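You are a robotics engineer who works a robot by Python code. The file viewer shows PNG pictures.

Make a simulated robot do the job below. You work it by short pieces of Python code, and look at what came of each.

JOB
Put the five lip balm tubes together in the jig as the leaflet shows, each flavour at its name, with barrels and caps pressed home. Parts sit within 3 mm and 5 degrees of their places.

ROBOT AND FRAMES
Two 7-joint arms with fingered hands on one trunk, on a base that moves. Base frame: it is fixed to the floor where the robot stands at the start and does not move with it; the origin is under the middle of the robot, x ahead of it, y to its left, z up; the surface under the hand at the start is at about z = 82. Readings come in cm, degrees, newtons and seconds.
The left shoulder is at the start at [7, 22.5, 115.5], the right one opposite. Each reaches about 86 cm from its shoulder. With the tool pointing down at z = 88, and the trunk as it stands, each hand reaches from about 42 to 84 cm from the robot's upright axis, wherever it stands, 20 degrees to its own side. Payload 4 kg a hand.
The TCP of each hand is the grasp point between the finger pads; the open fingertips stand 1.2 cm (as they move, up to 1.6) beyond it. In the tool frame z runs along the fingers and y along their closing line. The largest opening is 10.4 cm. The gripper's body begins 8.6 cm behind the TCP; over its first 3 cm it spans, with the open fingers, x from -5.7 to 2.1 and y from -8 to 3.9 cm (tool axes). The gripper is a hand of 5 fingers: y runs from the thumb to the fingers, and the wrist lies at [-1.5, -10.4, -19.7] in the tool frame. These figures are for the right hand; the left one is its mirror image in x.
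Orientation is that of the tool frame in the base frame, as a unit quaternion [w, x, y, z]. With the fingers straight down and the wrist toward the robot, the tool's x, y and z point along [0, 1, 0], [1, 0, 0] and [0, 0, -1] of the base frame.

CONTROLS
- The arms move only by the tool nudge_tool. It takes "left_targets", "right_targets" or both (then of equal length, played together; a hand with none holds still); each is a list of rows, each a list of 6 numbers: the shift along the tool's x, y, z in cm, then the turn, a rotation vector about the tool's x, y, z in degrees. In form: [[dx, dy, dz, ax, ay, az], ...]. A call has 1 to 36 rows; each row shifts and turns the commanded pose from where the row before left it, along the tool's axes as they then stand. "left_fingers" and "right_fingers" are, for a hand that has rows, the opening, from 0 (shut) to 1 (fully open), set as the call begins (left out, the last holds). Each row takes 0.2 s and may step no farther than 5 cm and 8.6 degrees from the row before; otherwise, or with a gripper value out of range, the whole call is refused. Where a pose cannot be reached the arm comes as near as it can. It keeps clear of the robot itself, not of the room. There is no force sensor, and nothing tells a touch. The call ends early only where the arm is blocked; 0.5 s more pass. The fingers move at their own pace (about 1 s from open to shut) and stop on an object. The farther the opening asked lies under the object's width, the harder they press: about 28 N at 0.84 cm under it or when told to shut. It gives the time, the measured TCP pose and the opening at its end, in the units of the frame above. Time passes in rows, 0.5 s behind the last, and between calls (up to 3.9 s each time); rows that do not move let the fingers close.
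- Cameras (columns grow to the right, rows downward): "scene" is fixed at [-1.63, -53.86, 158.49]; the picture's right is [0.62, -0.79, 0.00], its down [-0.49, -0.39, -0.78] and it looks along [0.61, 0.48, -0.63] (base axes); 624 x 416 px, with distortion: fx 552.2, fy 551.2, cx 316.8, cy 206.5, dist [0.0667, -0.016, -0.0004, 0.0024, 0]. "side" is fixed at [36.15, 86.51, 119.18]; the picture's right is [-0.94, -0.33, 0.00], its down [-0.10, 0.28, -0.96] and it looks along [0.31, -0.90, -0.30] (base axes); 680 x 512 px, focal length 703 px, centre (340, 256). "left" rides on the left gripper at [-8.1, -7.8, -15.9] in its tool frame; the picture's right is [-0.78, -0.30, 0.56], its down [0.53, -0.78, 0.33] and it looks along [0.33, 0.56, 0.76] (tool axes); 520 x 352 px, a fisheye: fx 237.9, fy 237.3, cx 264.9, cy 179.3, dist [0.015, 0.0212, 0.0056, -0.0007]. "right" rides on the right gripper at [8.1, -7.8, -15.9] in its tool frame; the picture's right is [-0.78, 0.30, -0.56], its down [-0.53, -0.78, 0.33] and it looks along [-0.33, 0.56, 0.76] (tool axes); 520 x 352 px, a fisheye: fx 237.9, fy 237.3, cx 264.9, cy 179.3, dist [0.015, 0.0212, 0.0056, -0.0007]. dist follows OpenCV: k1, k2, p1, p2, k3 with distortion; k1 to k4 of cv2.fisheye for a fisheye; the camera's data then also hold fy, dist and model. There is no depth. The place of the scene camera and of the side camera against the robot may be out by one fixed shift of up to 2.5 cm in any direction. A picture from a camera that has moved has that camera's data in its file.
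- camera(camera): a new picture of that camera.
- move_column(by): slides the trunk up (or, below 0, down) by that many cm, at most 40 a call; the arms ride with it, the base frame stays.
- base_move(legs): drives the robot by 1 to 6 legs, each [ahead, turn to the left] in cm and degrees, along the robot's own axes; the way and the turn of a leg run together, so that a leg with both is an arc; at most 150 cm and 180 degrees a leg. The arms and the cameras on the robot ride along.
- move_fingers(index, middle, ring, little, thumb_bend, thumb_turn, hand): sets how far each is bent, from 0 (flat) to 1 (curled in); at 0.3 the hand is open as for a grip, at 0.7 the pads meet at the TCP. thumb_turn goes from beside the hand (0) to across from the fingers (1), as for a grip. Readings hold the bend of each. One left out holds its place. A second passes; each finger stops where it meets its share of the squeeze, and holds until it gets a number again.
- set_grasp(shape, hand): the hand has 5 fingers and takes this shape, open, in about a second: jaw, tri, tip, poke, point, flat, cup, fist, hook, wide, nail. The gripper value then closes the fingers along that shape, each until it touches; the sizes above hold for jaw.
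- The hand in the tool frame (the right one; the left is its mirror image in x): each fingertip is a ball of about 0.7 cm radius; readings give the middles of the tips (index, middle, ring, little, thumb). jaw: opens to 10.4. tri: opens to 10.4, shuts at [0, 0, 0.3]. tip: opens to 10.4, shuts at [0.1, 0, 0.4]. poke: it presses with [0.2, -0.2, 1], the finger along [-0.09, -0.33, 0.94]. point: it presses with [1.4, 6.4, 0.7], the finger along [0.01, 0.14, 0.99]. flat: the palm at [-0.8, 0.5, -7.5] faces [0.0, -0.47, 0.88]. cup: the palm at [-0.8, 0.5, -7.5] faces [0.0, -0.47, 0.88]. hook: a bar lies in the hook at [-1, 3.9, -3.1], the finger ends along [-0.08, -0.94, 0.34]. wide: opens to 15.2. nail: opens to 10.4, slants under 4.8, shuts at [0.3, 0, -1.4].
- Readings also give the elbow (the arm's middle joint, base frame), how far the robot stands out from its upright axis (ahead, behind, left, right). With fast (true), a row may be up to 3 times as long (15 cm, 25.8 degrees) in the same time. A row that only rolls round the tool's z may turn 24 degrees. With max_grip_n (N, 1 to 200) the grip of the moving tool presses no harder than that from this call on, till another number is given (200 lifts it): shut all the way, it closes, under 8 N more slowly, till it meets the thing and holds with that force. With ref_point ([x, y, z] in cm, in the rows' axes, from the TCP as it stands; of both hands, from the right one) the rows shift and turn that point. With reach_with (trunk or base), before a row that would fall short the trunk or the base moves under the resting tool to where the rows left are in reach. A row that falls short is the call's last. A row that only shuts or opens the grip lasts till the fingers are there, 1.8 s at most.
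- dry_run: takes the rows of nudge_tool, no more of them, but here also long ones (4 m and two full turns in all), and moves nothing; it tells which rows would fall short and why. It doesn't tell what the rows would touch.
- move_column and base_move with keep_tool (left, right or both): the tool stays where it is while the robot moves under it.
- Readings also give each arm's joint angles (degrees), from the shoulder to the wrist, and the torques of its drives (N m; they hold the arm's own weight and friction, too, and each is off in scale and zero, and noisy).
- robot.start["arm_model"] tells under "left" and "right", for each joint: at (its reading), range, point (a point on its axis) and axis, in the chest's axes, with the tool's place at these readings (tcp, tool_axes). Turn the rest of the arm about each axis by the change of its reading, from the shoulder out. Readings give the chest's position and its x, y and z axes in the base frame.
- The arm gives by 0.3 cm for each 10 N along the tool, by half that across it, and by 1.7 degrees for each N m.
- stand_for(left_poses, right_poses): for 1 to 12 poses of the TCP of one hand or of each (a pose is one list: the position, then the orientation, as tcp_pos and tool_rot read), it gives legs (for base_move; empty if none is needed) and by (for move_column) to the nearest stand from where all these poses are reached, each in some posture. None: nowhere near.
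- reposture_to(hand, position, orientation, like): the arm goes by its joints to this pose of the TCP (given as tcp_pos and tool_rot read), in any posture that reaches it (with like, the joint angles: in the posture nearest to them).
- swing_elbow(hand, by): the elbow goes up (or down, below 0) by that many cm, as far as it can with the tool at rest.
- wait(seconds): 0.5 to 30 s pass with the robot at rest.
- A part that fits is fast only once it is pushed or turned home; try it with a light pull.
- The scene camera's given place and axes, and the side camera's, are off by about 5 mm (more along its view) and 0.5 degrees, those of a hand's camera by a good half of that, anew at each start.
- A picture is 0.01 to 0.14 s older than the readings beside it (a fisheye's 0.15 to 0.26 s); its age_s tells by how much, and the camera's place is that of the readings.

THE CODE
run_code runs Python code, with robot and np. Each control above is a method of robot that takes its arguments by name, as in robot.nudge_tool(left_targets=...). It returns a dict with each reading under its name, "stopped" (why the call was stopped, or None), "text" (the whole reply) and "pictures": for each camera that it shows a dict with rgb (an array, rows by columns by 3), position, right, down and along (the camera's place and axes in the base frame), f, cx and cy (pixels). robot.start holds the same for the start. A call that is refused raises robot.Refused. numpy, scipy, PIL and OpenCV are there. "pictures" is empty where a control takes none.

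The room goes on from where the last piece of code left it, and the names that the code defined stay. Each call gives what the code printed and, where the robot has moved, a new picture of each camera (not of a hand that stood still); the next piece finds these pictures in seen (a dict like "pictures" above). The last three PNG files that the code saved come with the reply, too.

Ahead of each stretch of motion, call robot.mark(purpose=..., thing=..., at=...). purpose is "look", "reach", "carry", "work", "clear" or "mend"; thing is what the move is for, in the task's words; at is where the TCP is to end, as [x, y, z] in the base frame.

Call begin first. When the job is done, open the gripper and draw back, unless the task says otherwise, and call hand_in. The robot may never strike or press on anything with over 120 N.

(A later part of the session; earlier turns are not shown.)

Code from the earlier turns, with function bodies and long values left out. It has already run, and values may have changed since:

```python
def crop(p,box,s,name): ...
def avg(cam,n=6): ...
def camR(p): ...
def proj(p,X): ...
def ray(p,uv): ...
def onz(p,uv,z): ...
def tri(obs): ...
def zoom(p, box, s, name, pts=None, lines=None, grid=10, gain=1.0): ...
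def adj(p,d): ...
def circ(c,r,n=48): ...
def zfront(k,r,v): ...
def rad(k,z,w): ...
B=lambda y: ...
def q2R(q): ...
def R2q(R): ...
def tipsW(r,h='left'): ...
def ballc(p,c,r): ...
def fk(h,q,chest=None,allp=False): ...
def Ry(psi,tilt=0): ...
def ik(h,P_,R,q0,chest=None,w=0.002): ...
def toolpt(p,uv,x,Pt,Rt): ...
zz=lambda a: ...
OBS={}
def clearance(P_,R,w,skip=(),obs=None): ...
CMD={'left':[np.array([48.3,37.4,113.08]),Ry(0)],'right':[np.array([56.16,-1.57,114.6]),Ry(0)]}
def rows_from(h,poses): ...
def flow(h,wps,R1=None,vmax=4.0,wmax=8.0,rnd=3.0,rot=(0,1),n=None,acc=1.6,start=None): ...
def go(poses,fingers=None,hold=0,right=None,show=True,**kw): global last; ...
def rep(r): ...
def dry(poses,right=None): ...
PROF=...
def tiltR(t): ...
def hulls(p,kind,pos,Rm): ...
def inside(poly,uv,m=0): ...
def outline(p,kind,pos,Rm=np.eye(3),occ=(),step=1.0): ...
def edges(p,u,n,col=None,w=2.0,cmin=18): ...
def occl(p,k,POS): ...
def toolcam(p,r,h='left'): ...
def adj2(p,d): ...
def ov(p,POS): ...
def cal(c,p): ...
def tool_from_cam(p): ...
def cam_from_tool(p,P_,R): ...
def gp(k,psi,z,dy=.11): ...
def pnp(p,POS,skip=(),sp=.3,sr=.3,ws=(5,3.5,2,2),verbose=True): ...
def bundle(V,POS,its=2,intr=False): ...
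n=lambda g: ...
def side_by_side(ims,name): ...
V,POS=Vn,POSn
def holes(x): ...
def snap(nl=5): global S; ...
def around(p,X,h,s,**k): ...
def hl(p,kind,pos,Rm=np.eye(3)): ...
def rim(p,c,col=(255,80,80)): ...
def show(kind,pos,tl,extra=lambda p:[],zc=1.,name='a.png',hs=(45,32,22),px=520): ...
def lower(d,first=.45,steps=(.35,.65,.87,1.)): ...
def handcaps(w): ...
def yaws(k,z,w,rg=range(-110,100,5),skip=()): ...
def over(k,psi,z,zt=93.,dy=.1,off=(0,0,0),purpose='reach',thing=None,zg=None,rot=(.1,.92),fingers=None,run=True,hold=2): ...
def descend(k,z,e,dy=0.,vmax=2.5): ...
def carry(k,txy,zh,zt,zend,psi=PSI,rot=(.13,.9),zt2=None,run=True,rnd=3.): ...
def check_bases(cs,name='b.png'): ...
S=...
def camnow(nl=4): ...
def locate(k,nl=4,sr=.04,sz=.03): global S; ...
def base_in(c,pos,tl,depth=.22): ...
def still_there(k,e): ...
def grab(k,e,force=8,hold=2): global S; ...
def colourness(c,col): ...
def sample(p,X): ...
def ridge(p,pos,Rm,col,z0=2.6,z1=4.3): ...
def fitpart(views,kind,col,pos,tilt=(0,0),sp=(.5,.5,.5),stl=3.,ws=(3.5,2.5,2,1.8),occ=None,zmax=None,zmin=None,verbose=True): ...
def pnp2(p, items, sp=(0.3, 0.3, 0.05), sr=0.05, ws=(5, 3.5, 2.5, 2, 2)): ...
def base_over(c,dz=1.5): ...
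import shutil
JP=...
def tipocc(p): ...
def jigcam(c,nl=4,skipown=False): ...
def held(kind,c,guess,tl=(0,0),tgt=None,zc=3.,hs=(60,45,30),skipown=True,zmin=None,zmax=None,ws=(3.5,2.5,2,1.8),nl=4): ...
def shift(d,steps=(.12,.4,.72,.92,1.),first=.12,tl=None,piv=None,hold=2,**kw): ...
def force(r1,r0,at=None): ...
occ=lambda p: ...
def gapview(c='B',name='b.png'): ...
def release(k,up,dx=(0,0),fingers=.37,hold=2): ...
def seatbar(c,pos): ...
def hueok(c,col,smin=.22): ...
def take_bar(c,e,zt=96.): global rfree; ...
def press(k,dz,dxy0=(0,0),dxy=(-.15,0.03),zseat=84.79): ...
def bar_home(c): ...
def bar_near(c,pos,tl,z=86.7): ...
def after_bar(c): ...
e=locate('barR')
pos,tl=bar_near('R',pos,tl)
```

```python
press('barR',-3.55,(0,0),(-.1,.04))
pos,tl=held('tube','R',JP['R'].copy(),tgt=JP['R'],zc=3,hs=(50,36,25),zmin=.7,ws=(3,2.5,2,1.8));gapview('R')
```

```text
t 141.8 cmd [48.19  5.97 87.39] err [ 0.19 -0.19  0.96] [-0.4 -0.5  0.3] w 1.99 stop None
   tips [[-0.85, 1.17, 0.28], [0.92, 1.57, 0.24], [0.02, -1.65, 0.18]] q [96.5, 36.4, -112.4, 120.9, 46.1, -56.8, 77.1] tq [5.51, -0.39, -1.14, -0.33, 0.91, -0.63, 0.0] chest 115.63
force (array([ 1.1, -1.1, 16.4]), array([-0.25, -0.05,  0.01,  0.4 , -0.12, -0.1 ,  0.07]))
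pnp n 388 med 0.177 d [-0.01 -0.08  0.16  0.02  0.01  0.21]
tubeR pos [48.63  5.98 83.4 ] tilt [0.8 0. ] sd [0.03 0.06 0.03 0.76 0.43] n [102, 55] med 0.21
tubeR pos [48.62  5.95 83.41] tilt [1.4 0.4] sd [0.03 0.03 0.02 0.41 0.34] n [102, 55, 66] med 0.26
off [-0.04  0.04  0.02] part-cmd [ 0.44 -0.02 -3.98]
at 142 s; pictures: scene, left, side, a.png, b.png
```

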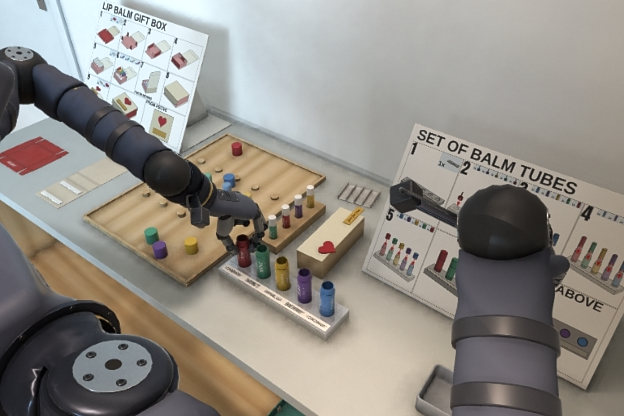

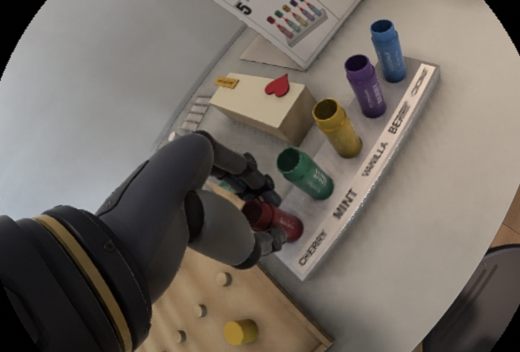

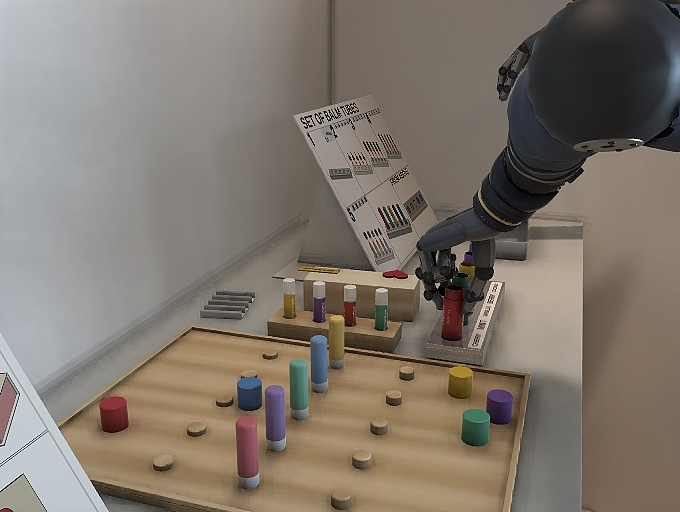

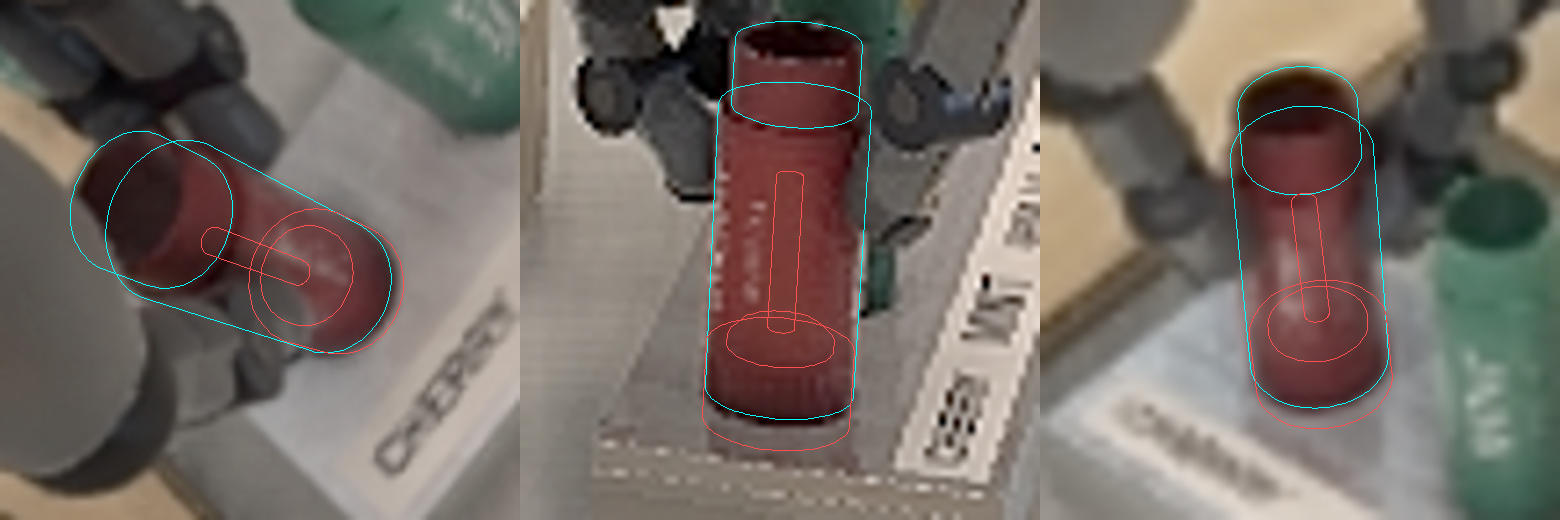

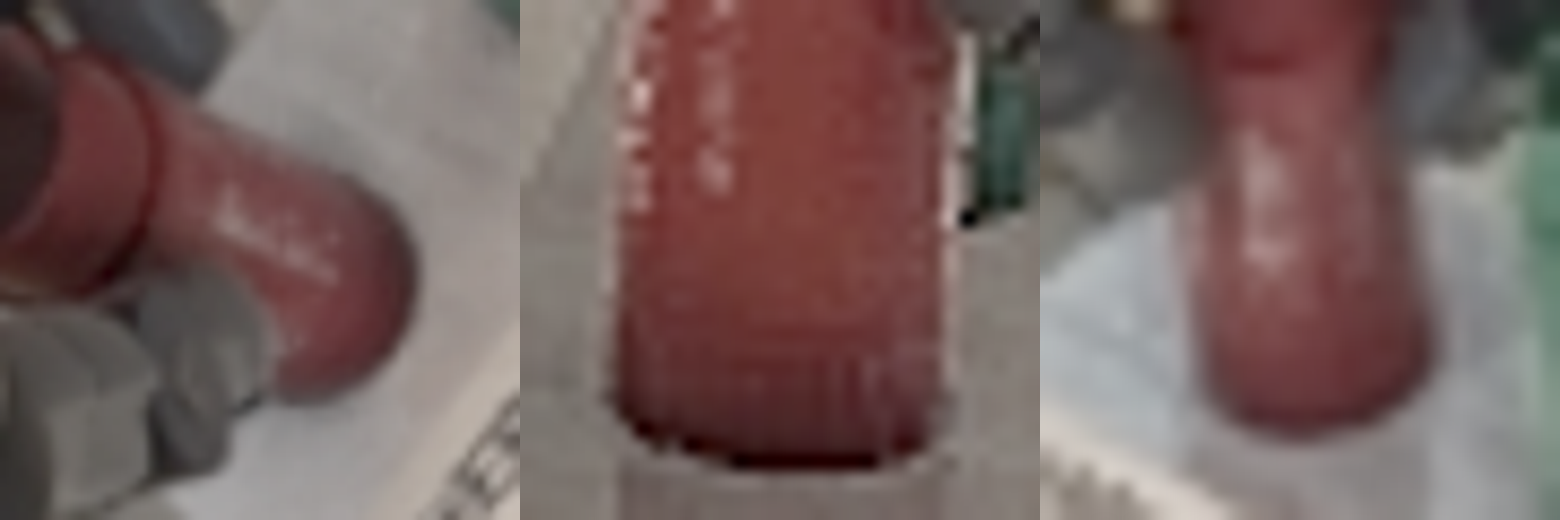

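```python
release('barR',1.25,(.1,0),fingers=.34)
after_bar('R')
gapview('R')
```

```text
t 143.0 cmd [48.29  5.97 88.64] err [ 0.08 -0.05  0.15] [0.  0.2 0.3] w 3.53 stop None
   tips [[-0.81, 2.39, 0.4], [0.79, 2.37, 0.32], [-0.02, -2.5, 0.21]] q [97.2, 36.7, -112.1, 121.2, 47.8, -57.3, 76.3] tq [13.03, -0.79, 5.31, -0.79, -0.57, 0.18, 0.09] chest 115.51
pnp n 367 med 0.191 d [ 0.06 -0.11 -0.    0.17  0.61  0.41]
tubeR pos [48.57  6.08 83.4 ] tilt [ 0.5 -0.1] sd [0.03 0.06 0.03 0.77 0.36] n [146, 85] med 0.21
tubeR pos [48.56  6.06 83.41] tilt [ 0.9 -0.1] sd [0.03 0.03 0.02 0.35 0.34] n [144, 85, 114] med 0.22
off [-0.1   0.15  0.02] part-cmd [ 0.28  0.09 -5.23]
at 143 s; pictures: scene, left, side, a.png, g.png, b.png
```

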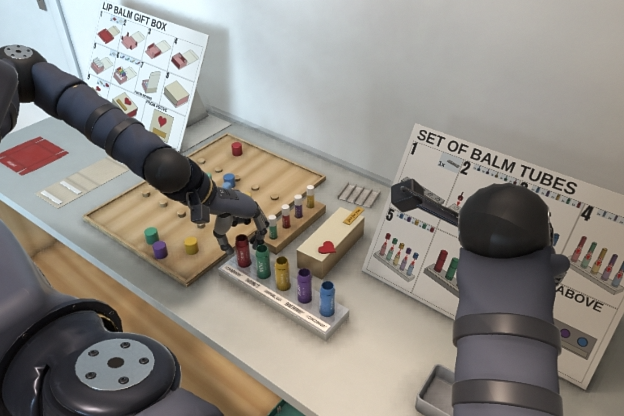

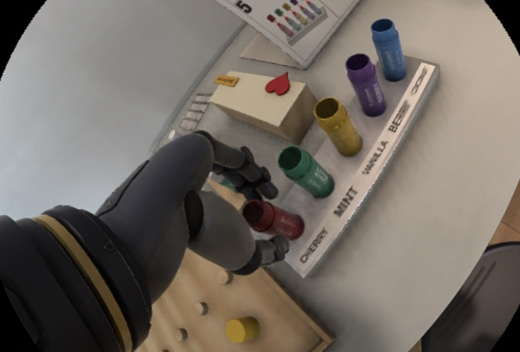

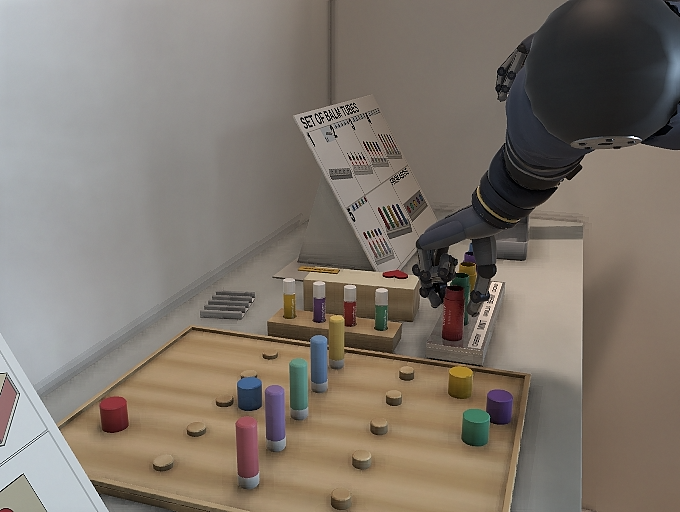

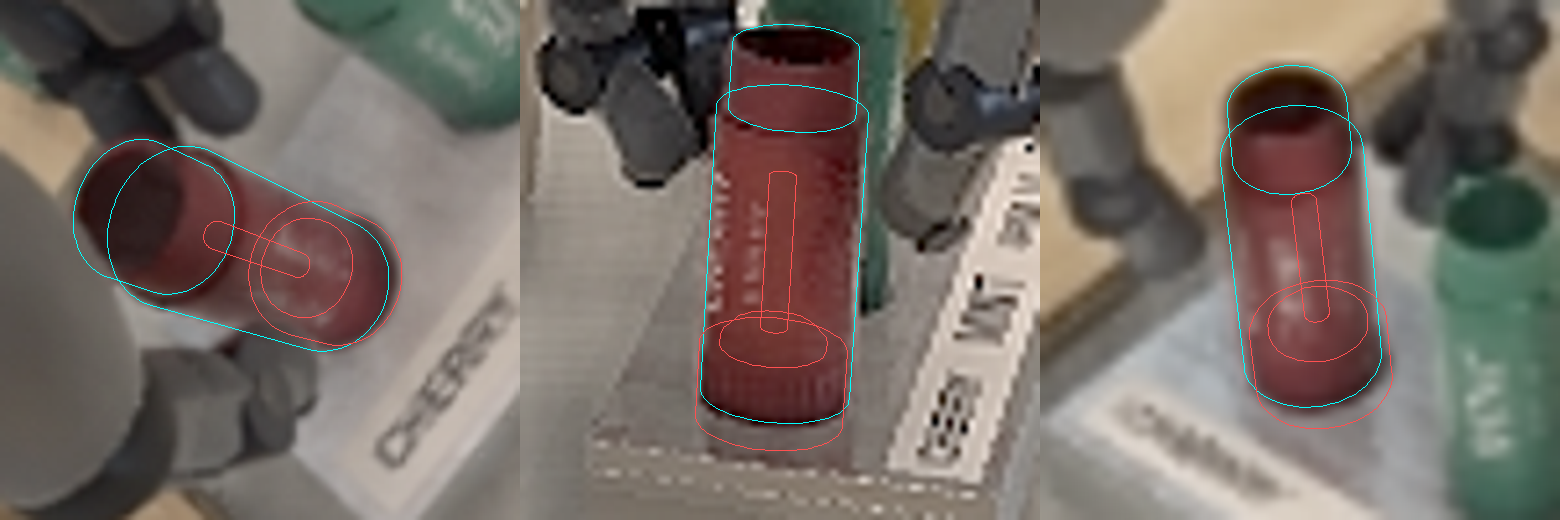

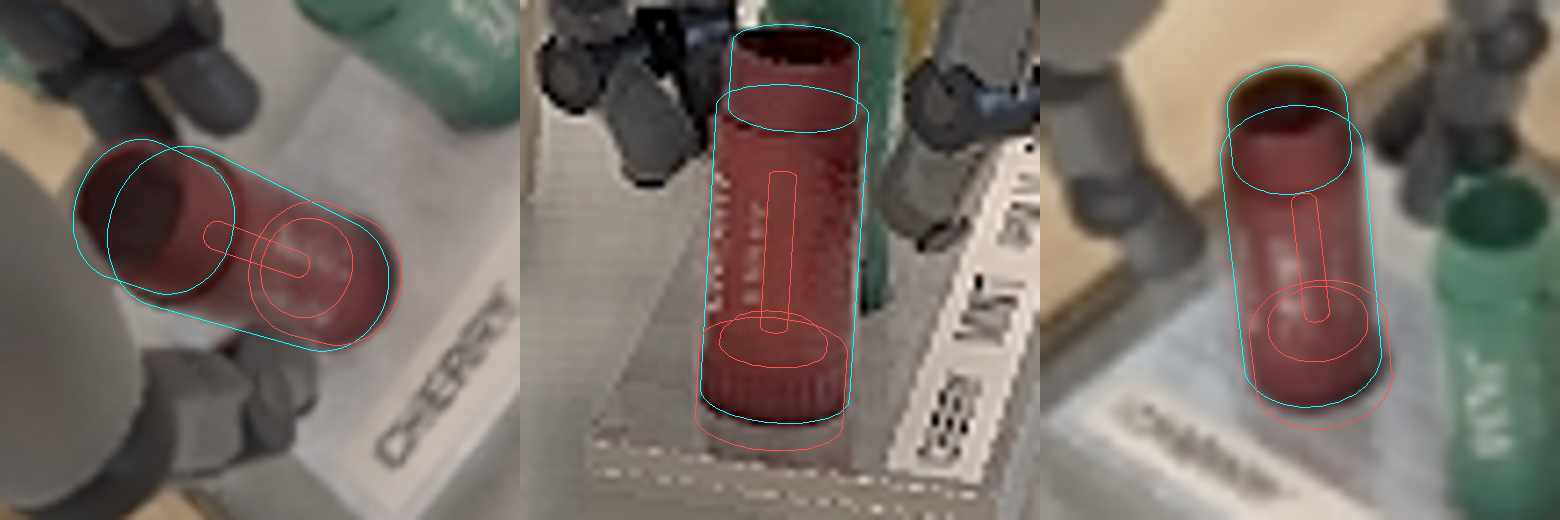

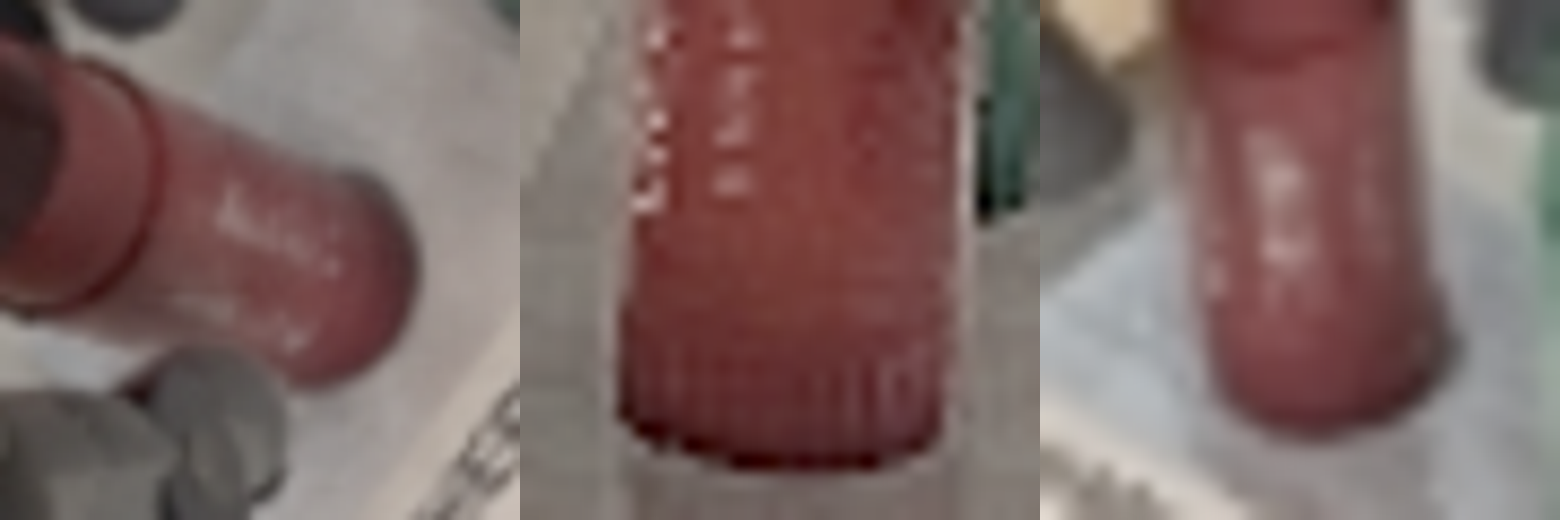

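```python
snap(1);S['left']=jigcam('R',5)
for c in 'BPYGR':
    others=lambda p,c=c:[h for j in 'BPYGR' if j!=c and np.linalg.norm(JP[j]-p['position'])<np.linalg.norm(JP[c]-p['position']) for h in hl(p,'tube',JP[j])]
    pos,tl=fitpart([S['side'],S['scene'],S['left']],'tube',c,JP[c].copy(),occ=lambda p:tipocc(p)+others(p),zmin=.7,ws=(2.5,2,1.8),stl=.5)
    print('   top',np.round(pos+tiltR(tl)@[0,0,6.97],2),'JP',np.round(JP[c],2))
for c in 'BPYGR':
    k='bal'+c
    pos,tl=fitpart([S['side']],'bal',c,POS[k].copy(),ws=(2.5,2,1.8),stl=.5,sp=(.3,.3,.02))
    print('   d',np.round(pos-POS[k],2))
print(OBS['balB'],OBS['capB'])
for c in 'BPYGR': yaws('bal'+c,88.5,3.3,range(-45,20,5))
```

```text
pnp n 441 med 0.219 d [-0.11 -0.1  -0.12  0.14  0.02  0.42]
tubeB pos [ 48.93 -14.14  83.38] tilt [-0.3  0.1] sd [0.03 0.04 0.02 0.46 0.36] n [11, 77, 146] med 0.13
   top [ 48.94 -14.1   90.35] JP [ 48.93 -14.12  83.39]
tubeP pos [48.78 -9.05 83.39] tilt [0.2 0.5] sd [0.03 0.03 0.02 0.35 0.37] n [21, 82, 177] med 0.16
   top [48.83 -9.07 90.36] JP [48.85 -9.05 83.39]
tubeY pos [48.71 -3.97 83.38] tilt [-0.3 -0.9] sd [0.04 0.03 0.02 0.36 0.45] n [55, 77, 128] med 0.18
   top [48.59 -3.94 90.35] JP [48.65 -3.96 83.39]
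tubeG pos [48.74  0.92 83.41] tilt [ 0.  -0.4] sd [0.03 0.02 0.02 0.27 0.38] n [55, 63, 119] med 0.16
   top [48.7   0.92 90.38] JP [48.72  0.91 83.39]
tubeR pos [48.56  6.05 83.41] tilt [ 0.8 -0.1] sd [0.03 0.03 0.02 0.35 0.33] n [144, 85, 115] med 0.23
   top [48.55  5.95 90.38] JP [48.56  6.   83.39]
balB pos [60.15 22.53 82.77] tilt [0.  0.2] sd [0.11 0.28 0.16 0.9  0.43] n [174] med 0.08
   d [-0.12  0.28  0.17]
balP pos [59.92 34.6  82.88] tilt [-1.1 -0.6] sd [0.11 0.23 0.2  1.4  0.66] n [201] med 0.08
   d [-0.15  0.32  0.28]
balY pos [60.1  17.13 83.06] tilt [ 0.1 -0.5] sd [0.16 0.43 0.21 1.01 0.58] n [121] med 0.17
   d [-0.28  0.86  0.46]
balG pos [60.05 28.49 82.78] tilt [-0.7 -0. ] sd [0.12 0.28 0.2  1.54 0.66] n [172] med 0.1
   d [-0.12  0.24  0.18]
balR pos [59.88 40.46 82.76] tilt [-0.1 -0.1] sd [0.09 0.16 0.14 0.72 0.41] n [219] med 0.11
   d [-0.1   0.2   0.16]
[(np.float64(60.29029496816691), np.float64(22.27828536455356), 0.9, np.float64(88.68488068778312))] [(np.float64(65.93629739478924), np.float64(27.84731953801999), 1.3, np.float64(85.1995164598104))]
balB -45:1.5 -40:1.7 -35:2.0 -30:2.3 -25:2.6 -20:2.9 -15:3.2 -10:3.2 -5:3.2 0:3.1 5:3.1 10:3.0 15:3.0
balP -45:1.5 -40:1.8 -35:2.0 -30:2.3 -25:2.6 -20:2.9 -15:3.2 -10:3.1 -5:3.1 0:3.0 5:3.0 10:3.0 15:2.9
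balY -45:2.7 -40:3.0 -35:3.2 -30:3.4 -25:3.5 -20:3.4 -15:3.3 -10:3.2 -5:3.1 0:3.1 5:3.1 10:3.0 15:2.9
balG -45:1.5 -40:1.7 -35:2.0 -30:2.3 -25:2.6 -20:2.7 -15:2.7 -10:2.8 -5:2.8 0:2.8 5:2.7 10:2.7 15:2.7
balR -45:1.5 -40:1.8 -35:2.0 -30:2.3 -25:2.6 -20:2.9 -15:3.2 -10:3.5 -5:3.7 0:3.9 5:4.1 10:4.3 15:4.2
at 143 s; pictures: none, as the robot has not moved
```

```python
TOP={'B':np.array([48.94,-14.11]),'P':np.array([48.83,-9.06]),'Y':np.array([48.62,-3.95]),'G':np.array([48.71,.92]),'R':np.array([48.55,5.97])}
for c,p_ in (('B',(48.93,-14.12)),('P',(48.81,-9.06)),('Y',(48.66,-3.96)),('G',(48.72,.92)),('R',(48.56,6.0))): seatbar(c,np.array(p_))
g=gp('balB',-25,90.7,.1);P0=CMD['left'][0]
pl=flow('left',[np.r_[P0[:2],94.6],np.r_[g[:2],93.5],g],Ry(-25),rnd=2.6,vmax=4.4)
print([ (np.round(a,1),round(clearance(a,b,3.5)[0],2)) for a,b in pl])
robot.mark(purpose='reach',thing='coconut balm stick',at=[float(v) for v in np.round(np.r_[g[:2],88.5],1)])
go(pl,hold=2)
e=locate('balB')
```

```text
[(array([48.3,  6. , 89.9]), np.float64(0.26)), (array([48.3,  6. , 92.6]), np.float64(1.27)), (array([50. ,  8.4, 94.4]), np.float64(3.36)), (array([52.5, 11.7, 94.2]), np.float64(5.19)), (array([54.9, 15.1, 94. ]), np.float64(4.57)), (array([57.4, 18.4, 93.8]), np.float64(3.85)), (array([59.5, 21.3, 93.3]), np.float64(3.57)), (array([60.2, 22.3, 91.5]), np.float64(2.09)), (array([60.2, 22.3, 90.7]), np.float64(1.46))]
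t 145.3 cmd [60.18 22.29 90.7 ] err [ 0.17 -0.15  0.08] [0.  0.2 0.3] w 3.38 stop None
   tips [[-0.8, 2.53, 0.4], [0.79, 2.37, 0.32], [-0.03, -2.57, 0.31]] q [101.6, 51.6, -114.5, 98.0, 77.1, -39.9, 29.8] tq [13.39, -0.96, 5.94, -1.1, -0.26, 0.7, 0.13] chest 115.4
pnp n 324 med 0.097 d [-0.03  0.01  0.09 -0.01 -0.01  0.35 -0.12]
tool-cmd [ 0.27 -0.16  0.07] [0.01 0.07 0.48] tool-reading [ 0.1  -0.01 -0.01] part in tool [ 0.03 -0.2   8.17]
at 145 s; pictures: scene, left, side, a.png
```

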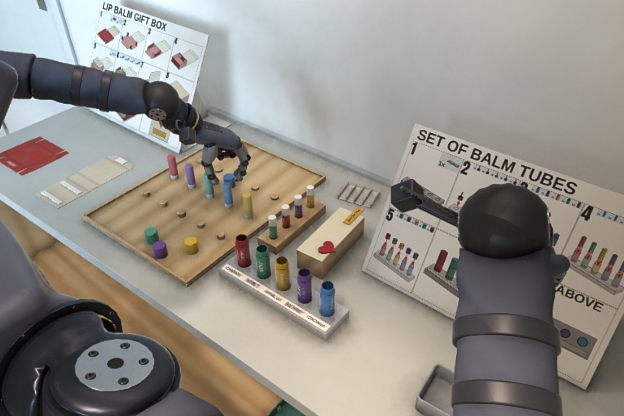

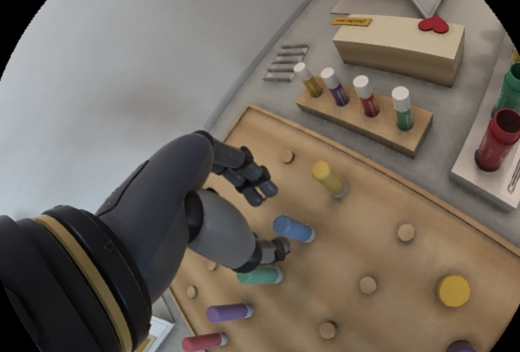

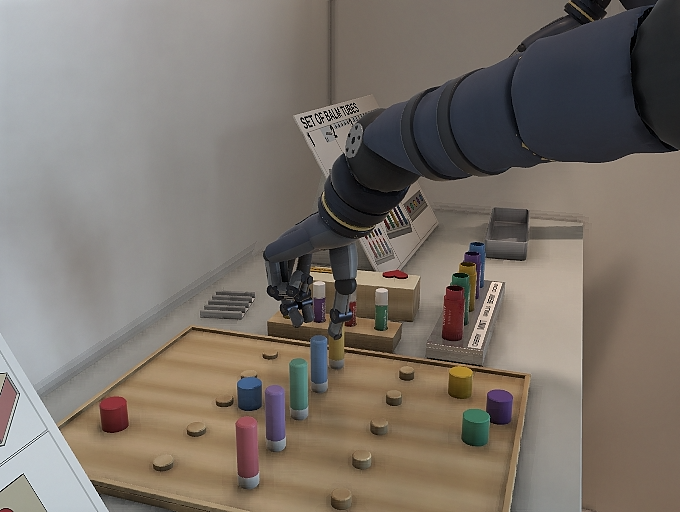

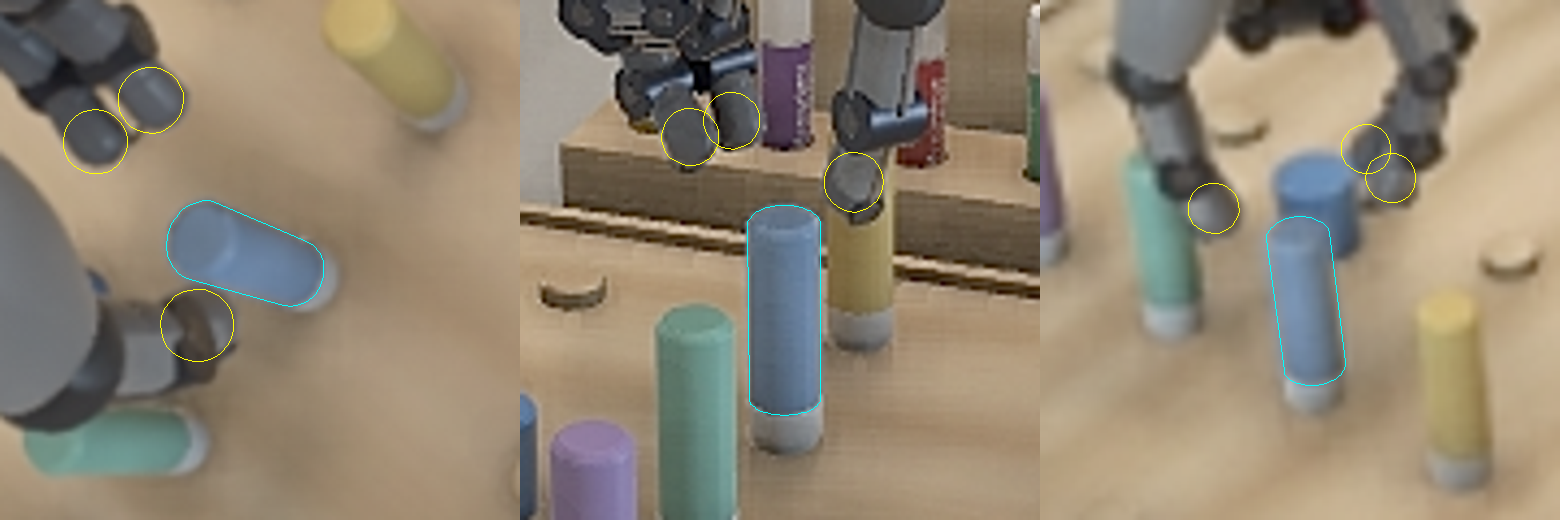

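```python
P0,R=CMD['left'];g=np.r_[POS['balB'][:2],88.5]-R[:,1]*.05-e
go(flow('left',[np.r_[g[:2],P0[2]-.9],g],vmax=2.,acc=.8,rnd=.6),hold=1)
e=locate('balB')
```

```text
t 146.4 cmd [59.96 22.42 88.43] err [ 0.17 -0.19 -0.04] [0.  0.2 0.3] w 3.38 stop None
   tips [[-0.8, 2.53, 0.4], [0.79, 2.37, 0.32], [-0.03, -2.57, 0.31]] q [98.6, 51.5, -114.9, 97.7, 73.7, -37.6, 31.7] tq [13.55, -1.46, 5.92, -1.28, -0.23, 0.69, 0.15] chest 115.4
pnp n 370 med 0.114 d [-0.09  0.   -0.08 -0.01  0.02  0.33 -0.14]
tool-cmd [ 0.2  -0.21 -0.22] [0.01 0.1  0.46] tool-reading [ 0.03 -0.02 -0.18] part in tool [0.08 0.1  5.61]
at 146 s; pictures: scene, left, side, a.png
```

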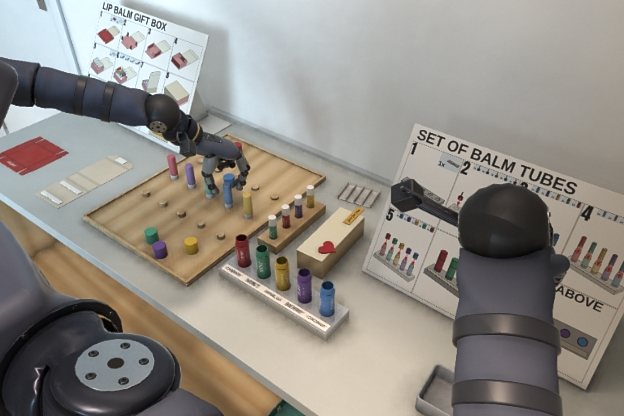

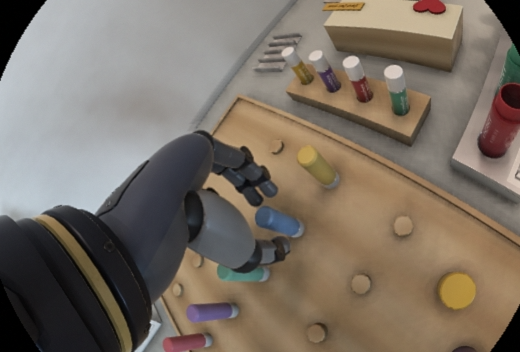

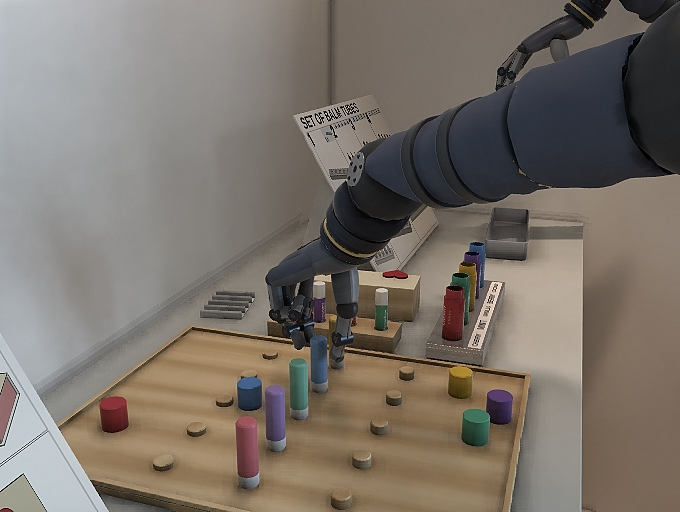

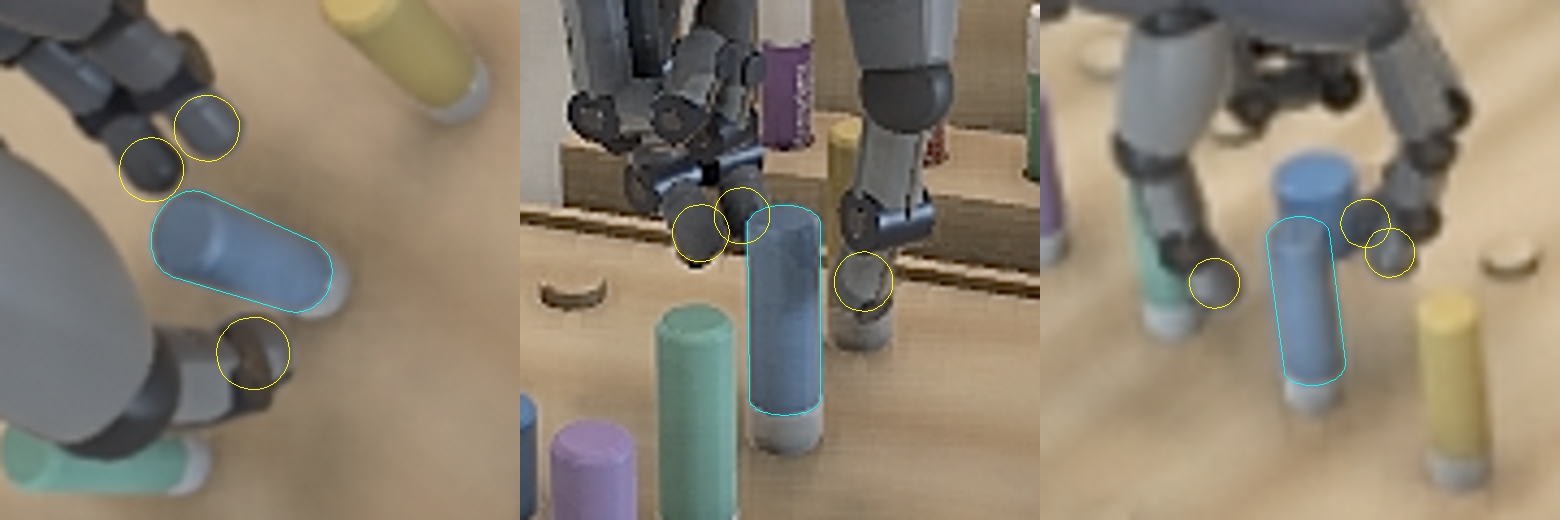

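```python
a=grab('balB',e,force=6)
pos,tl=fitpart([S['side'],S['scene'],S['left']],'bal','B',POS['balB'].copy(),occ=tipocc,ws=(3,2.5,2,1.8))
print(pos-POS['balB'])
```

```text
colour share 1.0
t 147.9 cmd [59.96 22.42 88.43] err [ 0.17 -0.18 -0.04] [0.  0.2 0.3] w 1.1 stop None
   tips [[-0.9, 1.05, 0.41], [0.93, 1.56, 0.49], [0.09, -1.38, 0.28]] q [98.6, 51.5, -115.0, 97.7, 73.7, -37.6, 31.7] tq [13.5, -0.97, 6.0, -1.15, -0.15, 0.66, 0.1] chest 115.39
pnp n 308 med 0.114 d [ 0.02 -0.03 -0.06 -0.03  0.25  0.39 -0.1 ]
tool-cmd [ 0.25 -0.23 -0.25] part in tool [0.09 0.07 5.58]
balB pos [60.24 22.21 82.66] tilt [-0.2  2.2] sd [0.02 0.02 0.01 0.27 0.31] n [147, 51, 119] med 0.13
[-0.03691004 -0.03248539  0.05666744]
at 148 s; pictures: scene, left, side, a.png
```

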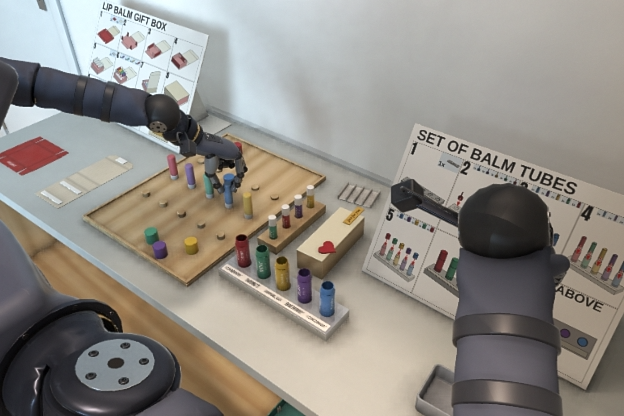

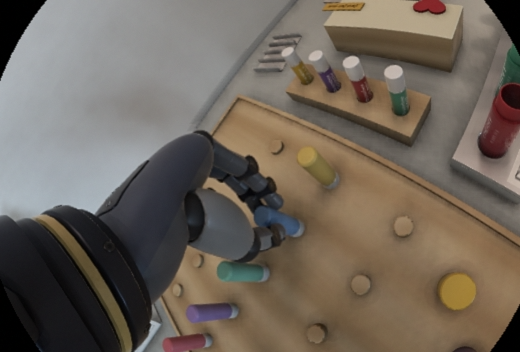

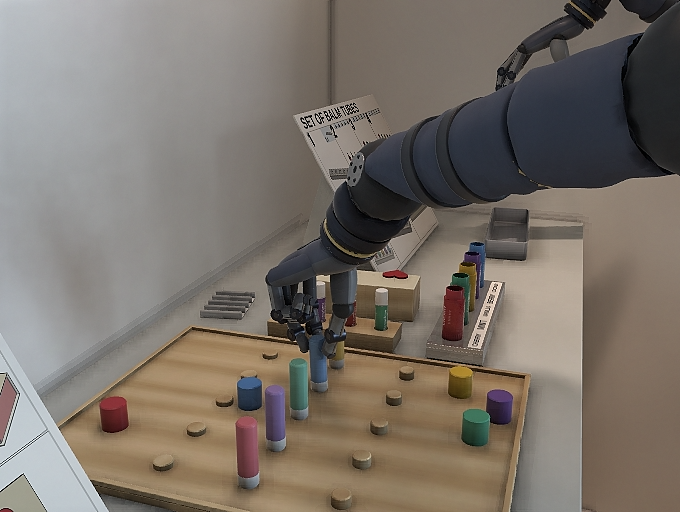

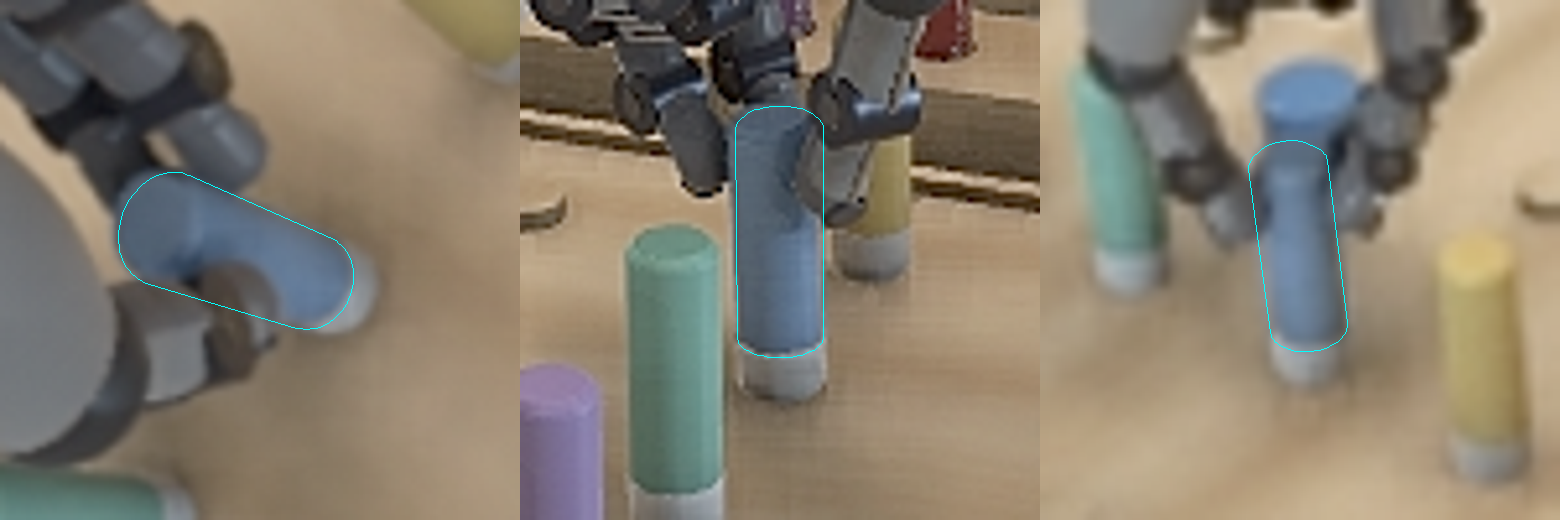

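```python
carry('balB',TOP['B'],96.7,98.2,91.3,zt2=98.2,rnd=2.8)
pos,tl=held('bal','B',CMD['left'][0]+[.08,-.08,-5.6],(0,2),tgt=np.r_[TOP['B'],90.36],zc=1.5,hs=(60,36,26),skipown=False)
```

```text
14 rows, clearance (np.float64(2.925992882632859), 'balY')
t 151.6 cmd [ 48.89 -14.01  96.7 ] err [-0.01 -0.26 -0.24] [0.  0.2 0.3] w 1.04 stop None
   tips [[-0.9, 1.05, 0.41], [0.94, 1.42, 0.39], [0.02, -1.35, 0.28]] q [107.0, 1.5, -105.4, 97.1, 67.5, -62.8, 81.0] tq [13.86, 2.25, 5.24, -2.76, -0.62, 0.19, 0.08] chest 115.17
pnp n 257 med 0.185 d [-0.13 -0.03  0.06 -0.01 -0.02  0.01]
balB pos [ 48.86 -14.3   90.91] tilt [-1.5  4. ] sd [0.03 0.06 0.02 1.16 0.68] n [95, 61] med 0.09
balB pos [ 48.84 -14.33  90.88] tilt [-1.9  4.1] sd [0.03 0.04 0.02 0.67 0.62] n [94, 61, 60] med 0.16
off [-0.1  -0.22  0.52] part-cmd [-0.05 -0.32 -5.82]
at 152 s; pictures: scene, left, side, a.png
```

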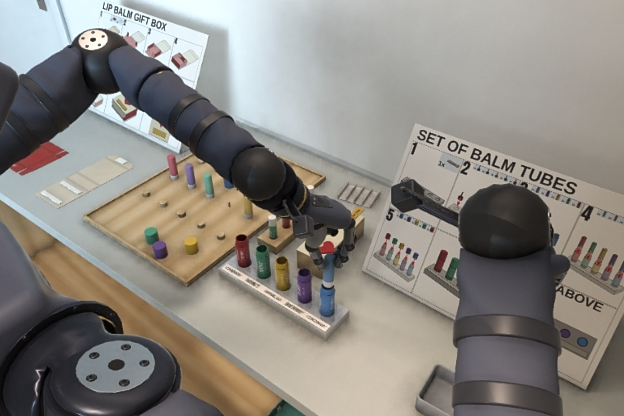

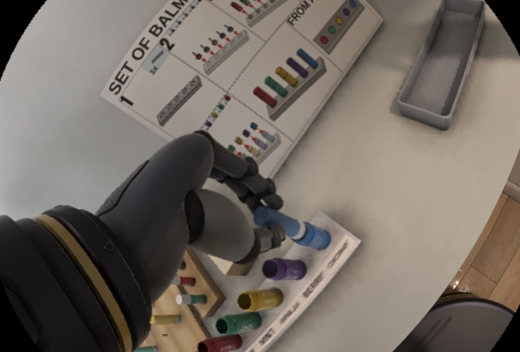

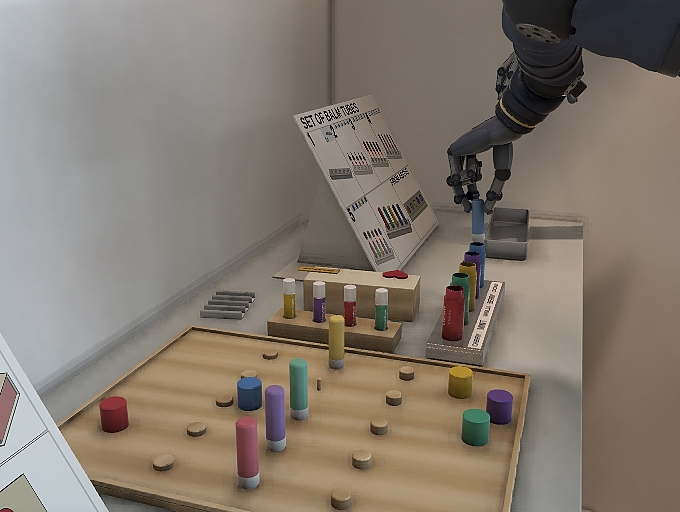

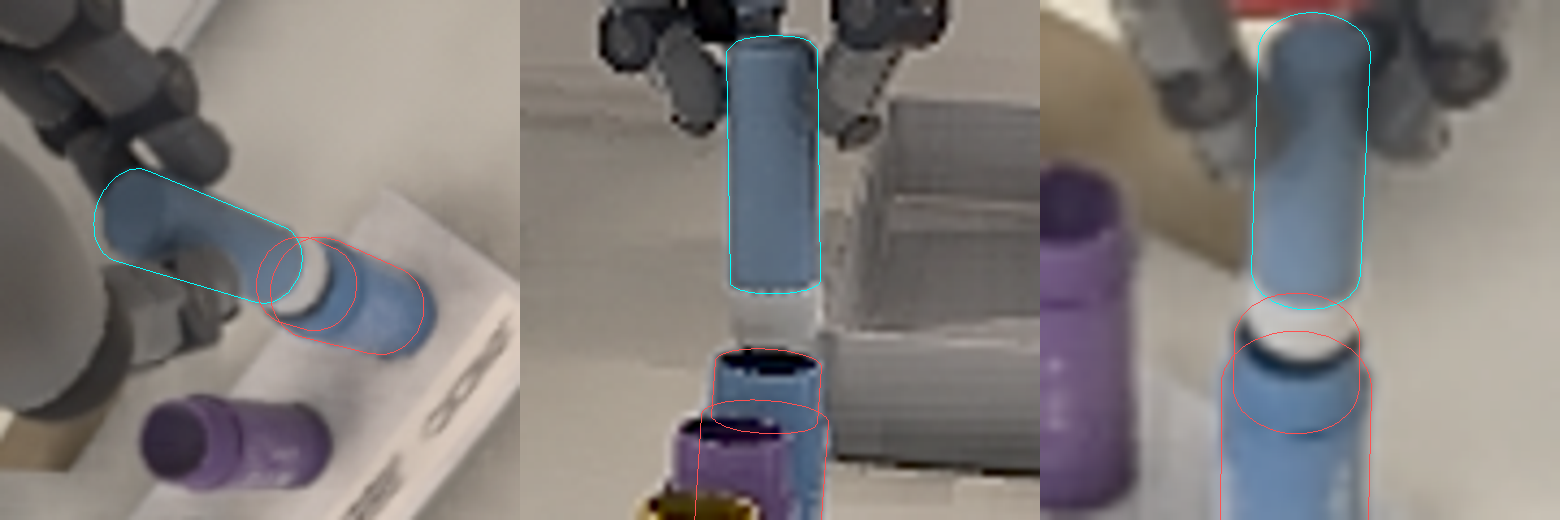

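```python
shift((.1,.22,-.1),steps=(.55,1.),first=1.,tl=(-1.7,4.0),piv=pos,hold=2)
pos,tl=held('bal','B',np.r_[TOP['B'],90.8],(0,0),tgt=np.r_[TOP['B'],90.36],zc=1.5,hs=(60,36,26),skipown=False)
```

```text
t 152.5 cmd [ 48.58 -13.96  96.6 ] err [ 0.18 -0.33 -0.03] [-0.1 -0.2  0.3] w 1.04 stop None
   tips [[-0.9, 1.05, 0.41], [0.94, 1.42, 0.39], [0.02, -1.35, 0.28]] q [108.1, 0.1, -106.6, 99.3, 63.2, -65.1, 84.7] tq [13.82, 1.57, 5.17, -2.75, -0.6, -0.02, 0.04] chest 115.17
pnp n 261 med 0.235 d [-0.14  0.09 -0.03 -0.06  0.02  0.03]
balB pos [ 49.12 -14.05  90.85] tilt [-0.2 -0.5] sd [0.03 0.06 0.02 1.24 0.62] n [97, 56] med 0.1
balB pos [ 49.11 -14.02  90.82] tilt [ 1.7 -0.3] sd [0.02 0.03 0.02 0.39 0.36] n [98, 61, 77] med 0.13
off [0.17 0.09 0.46] part-cmd [ 0.53 -0.05 -5.78]
at 153 s; pictures: scene, left, side, a.png
```

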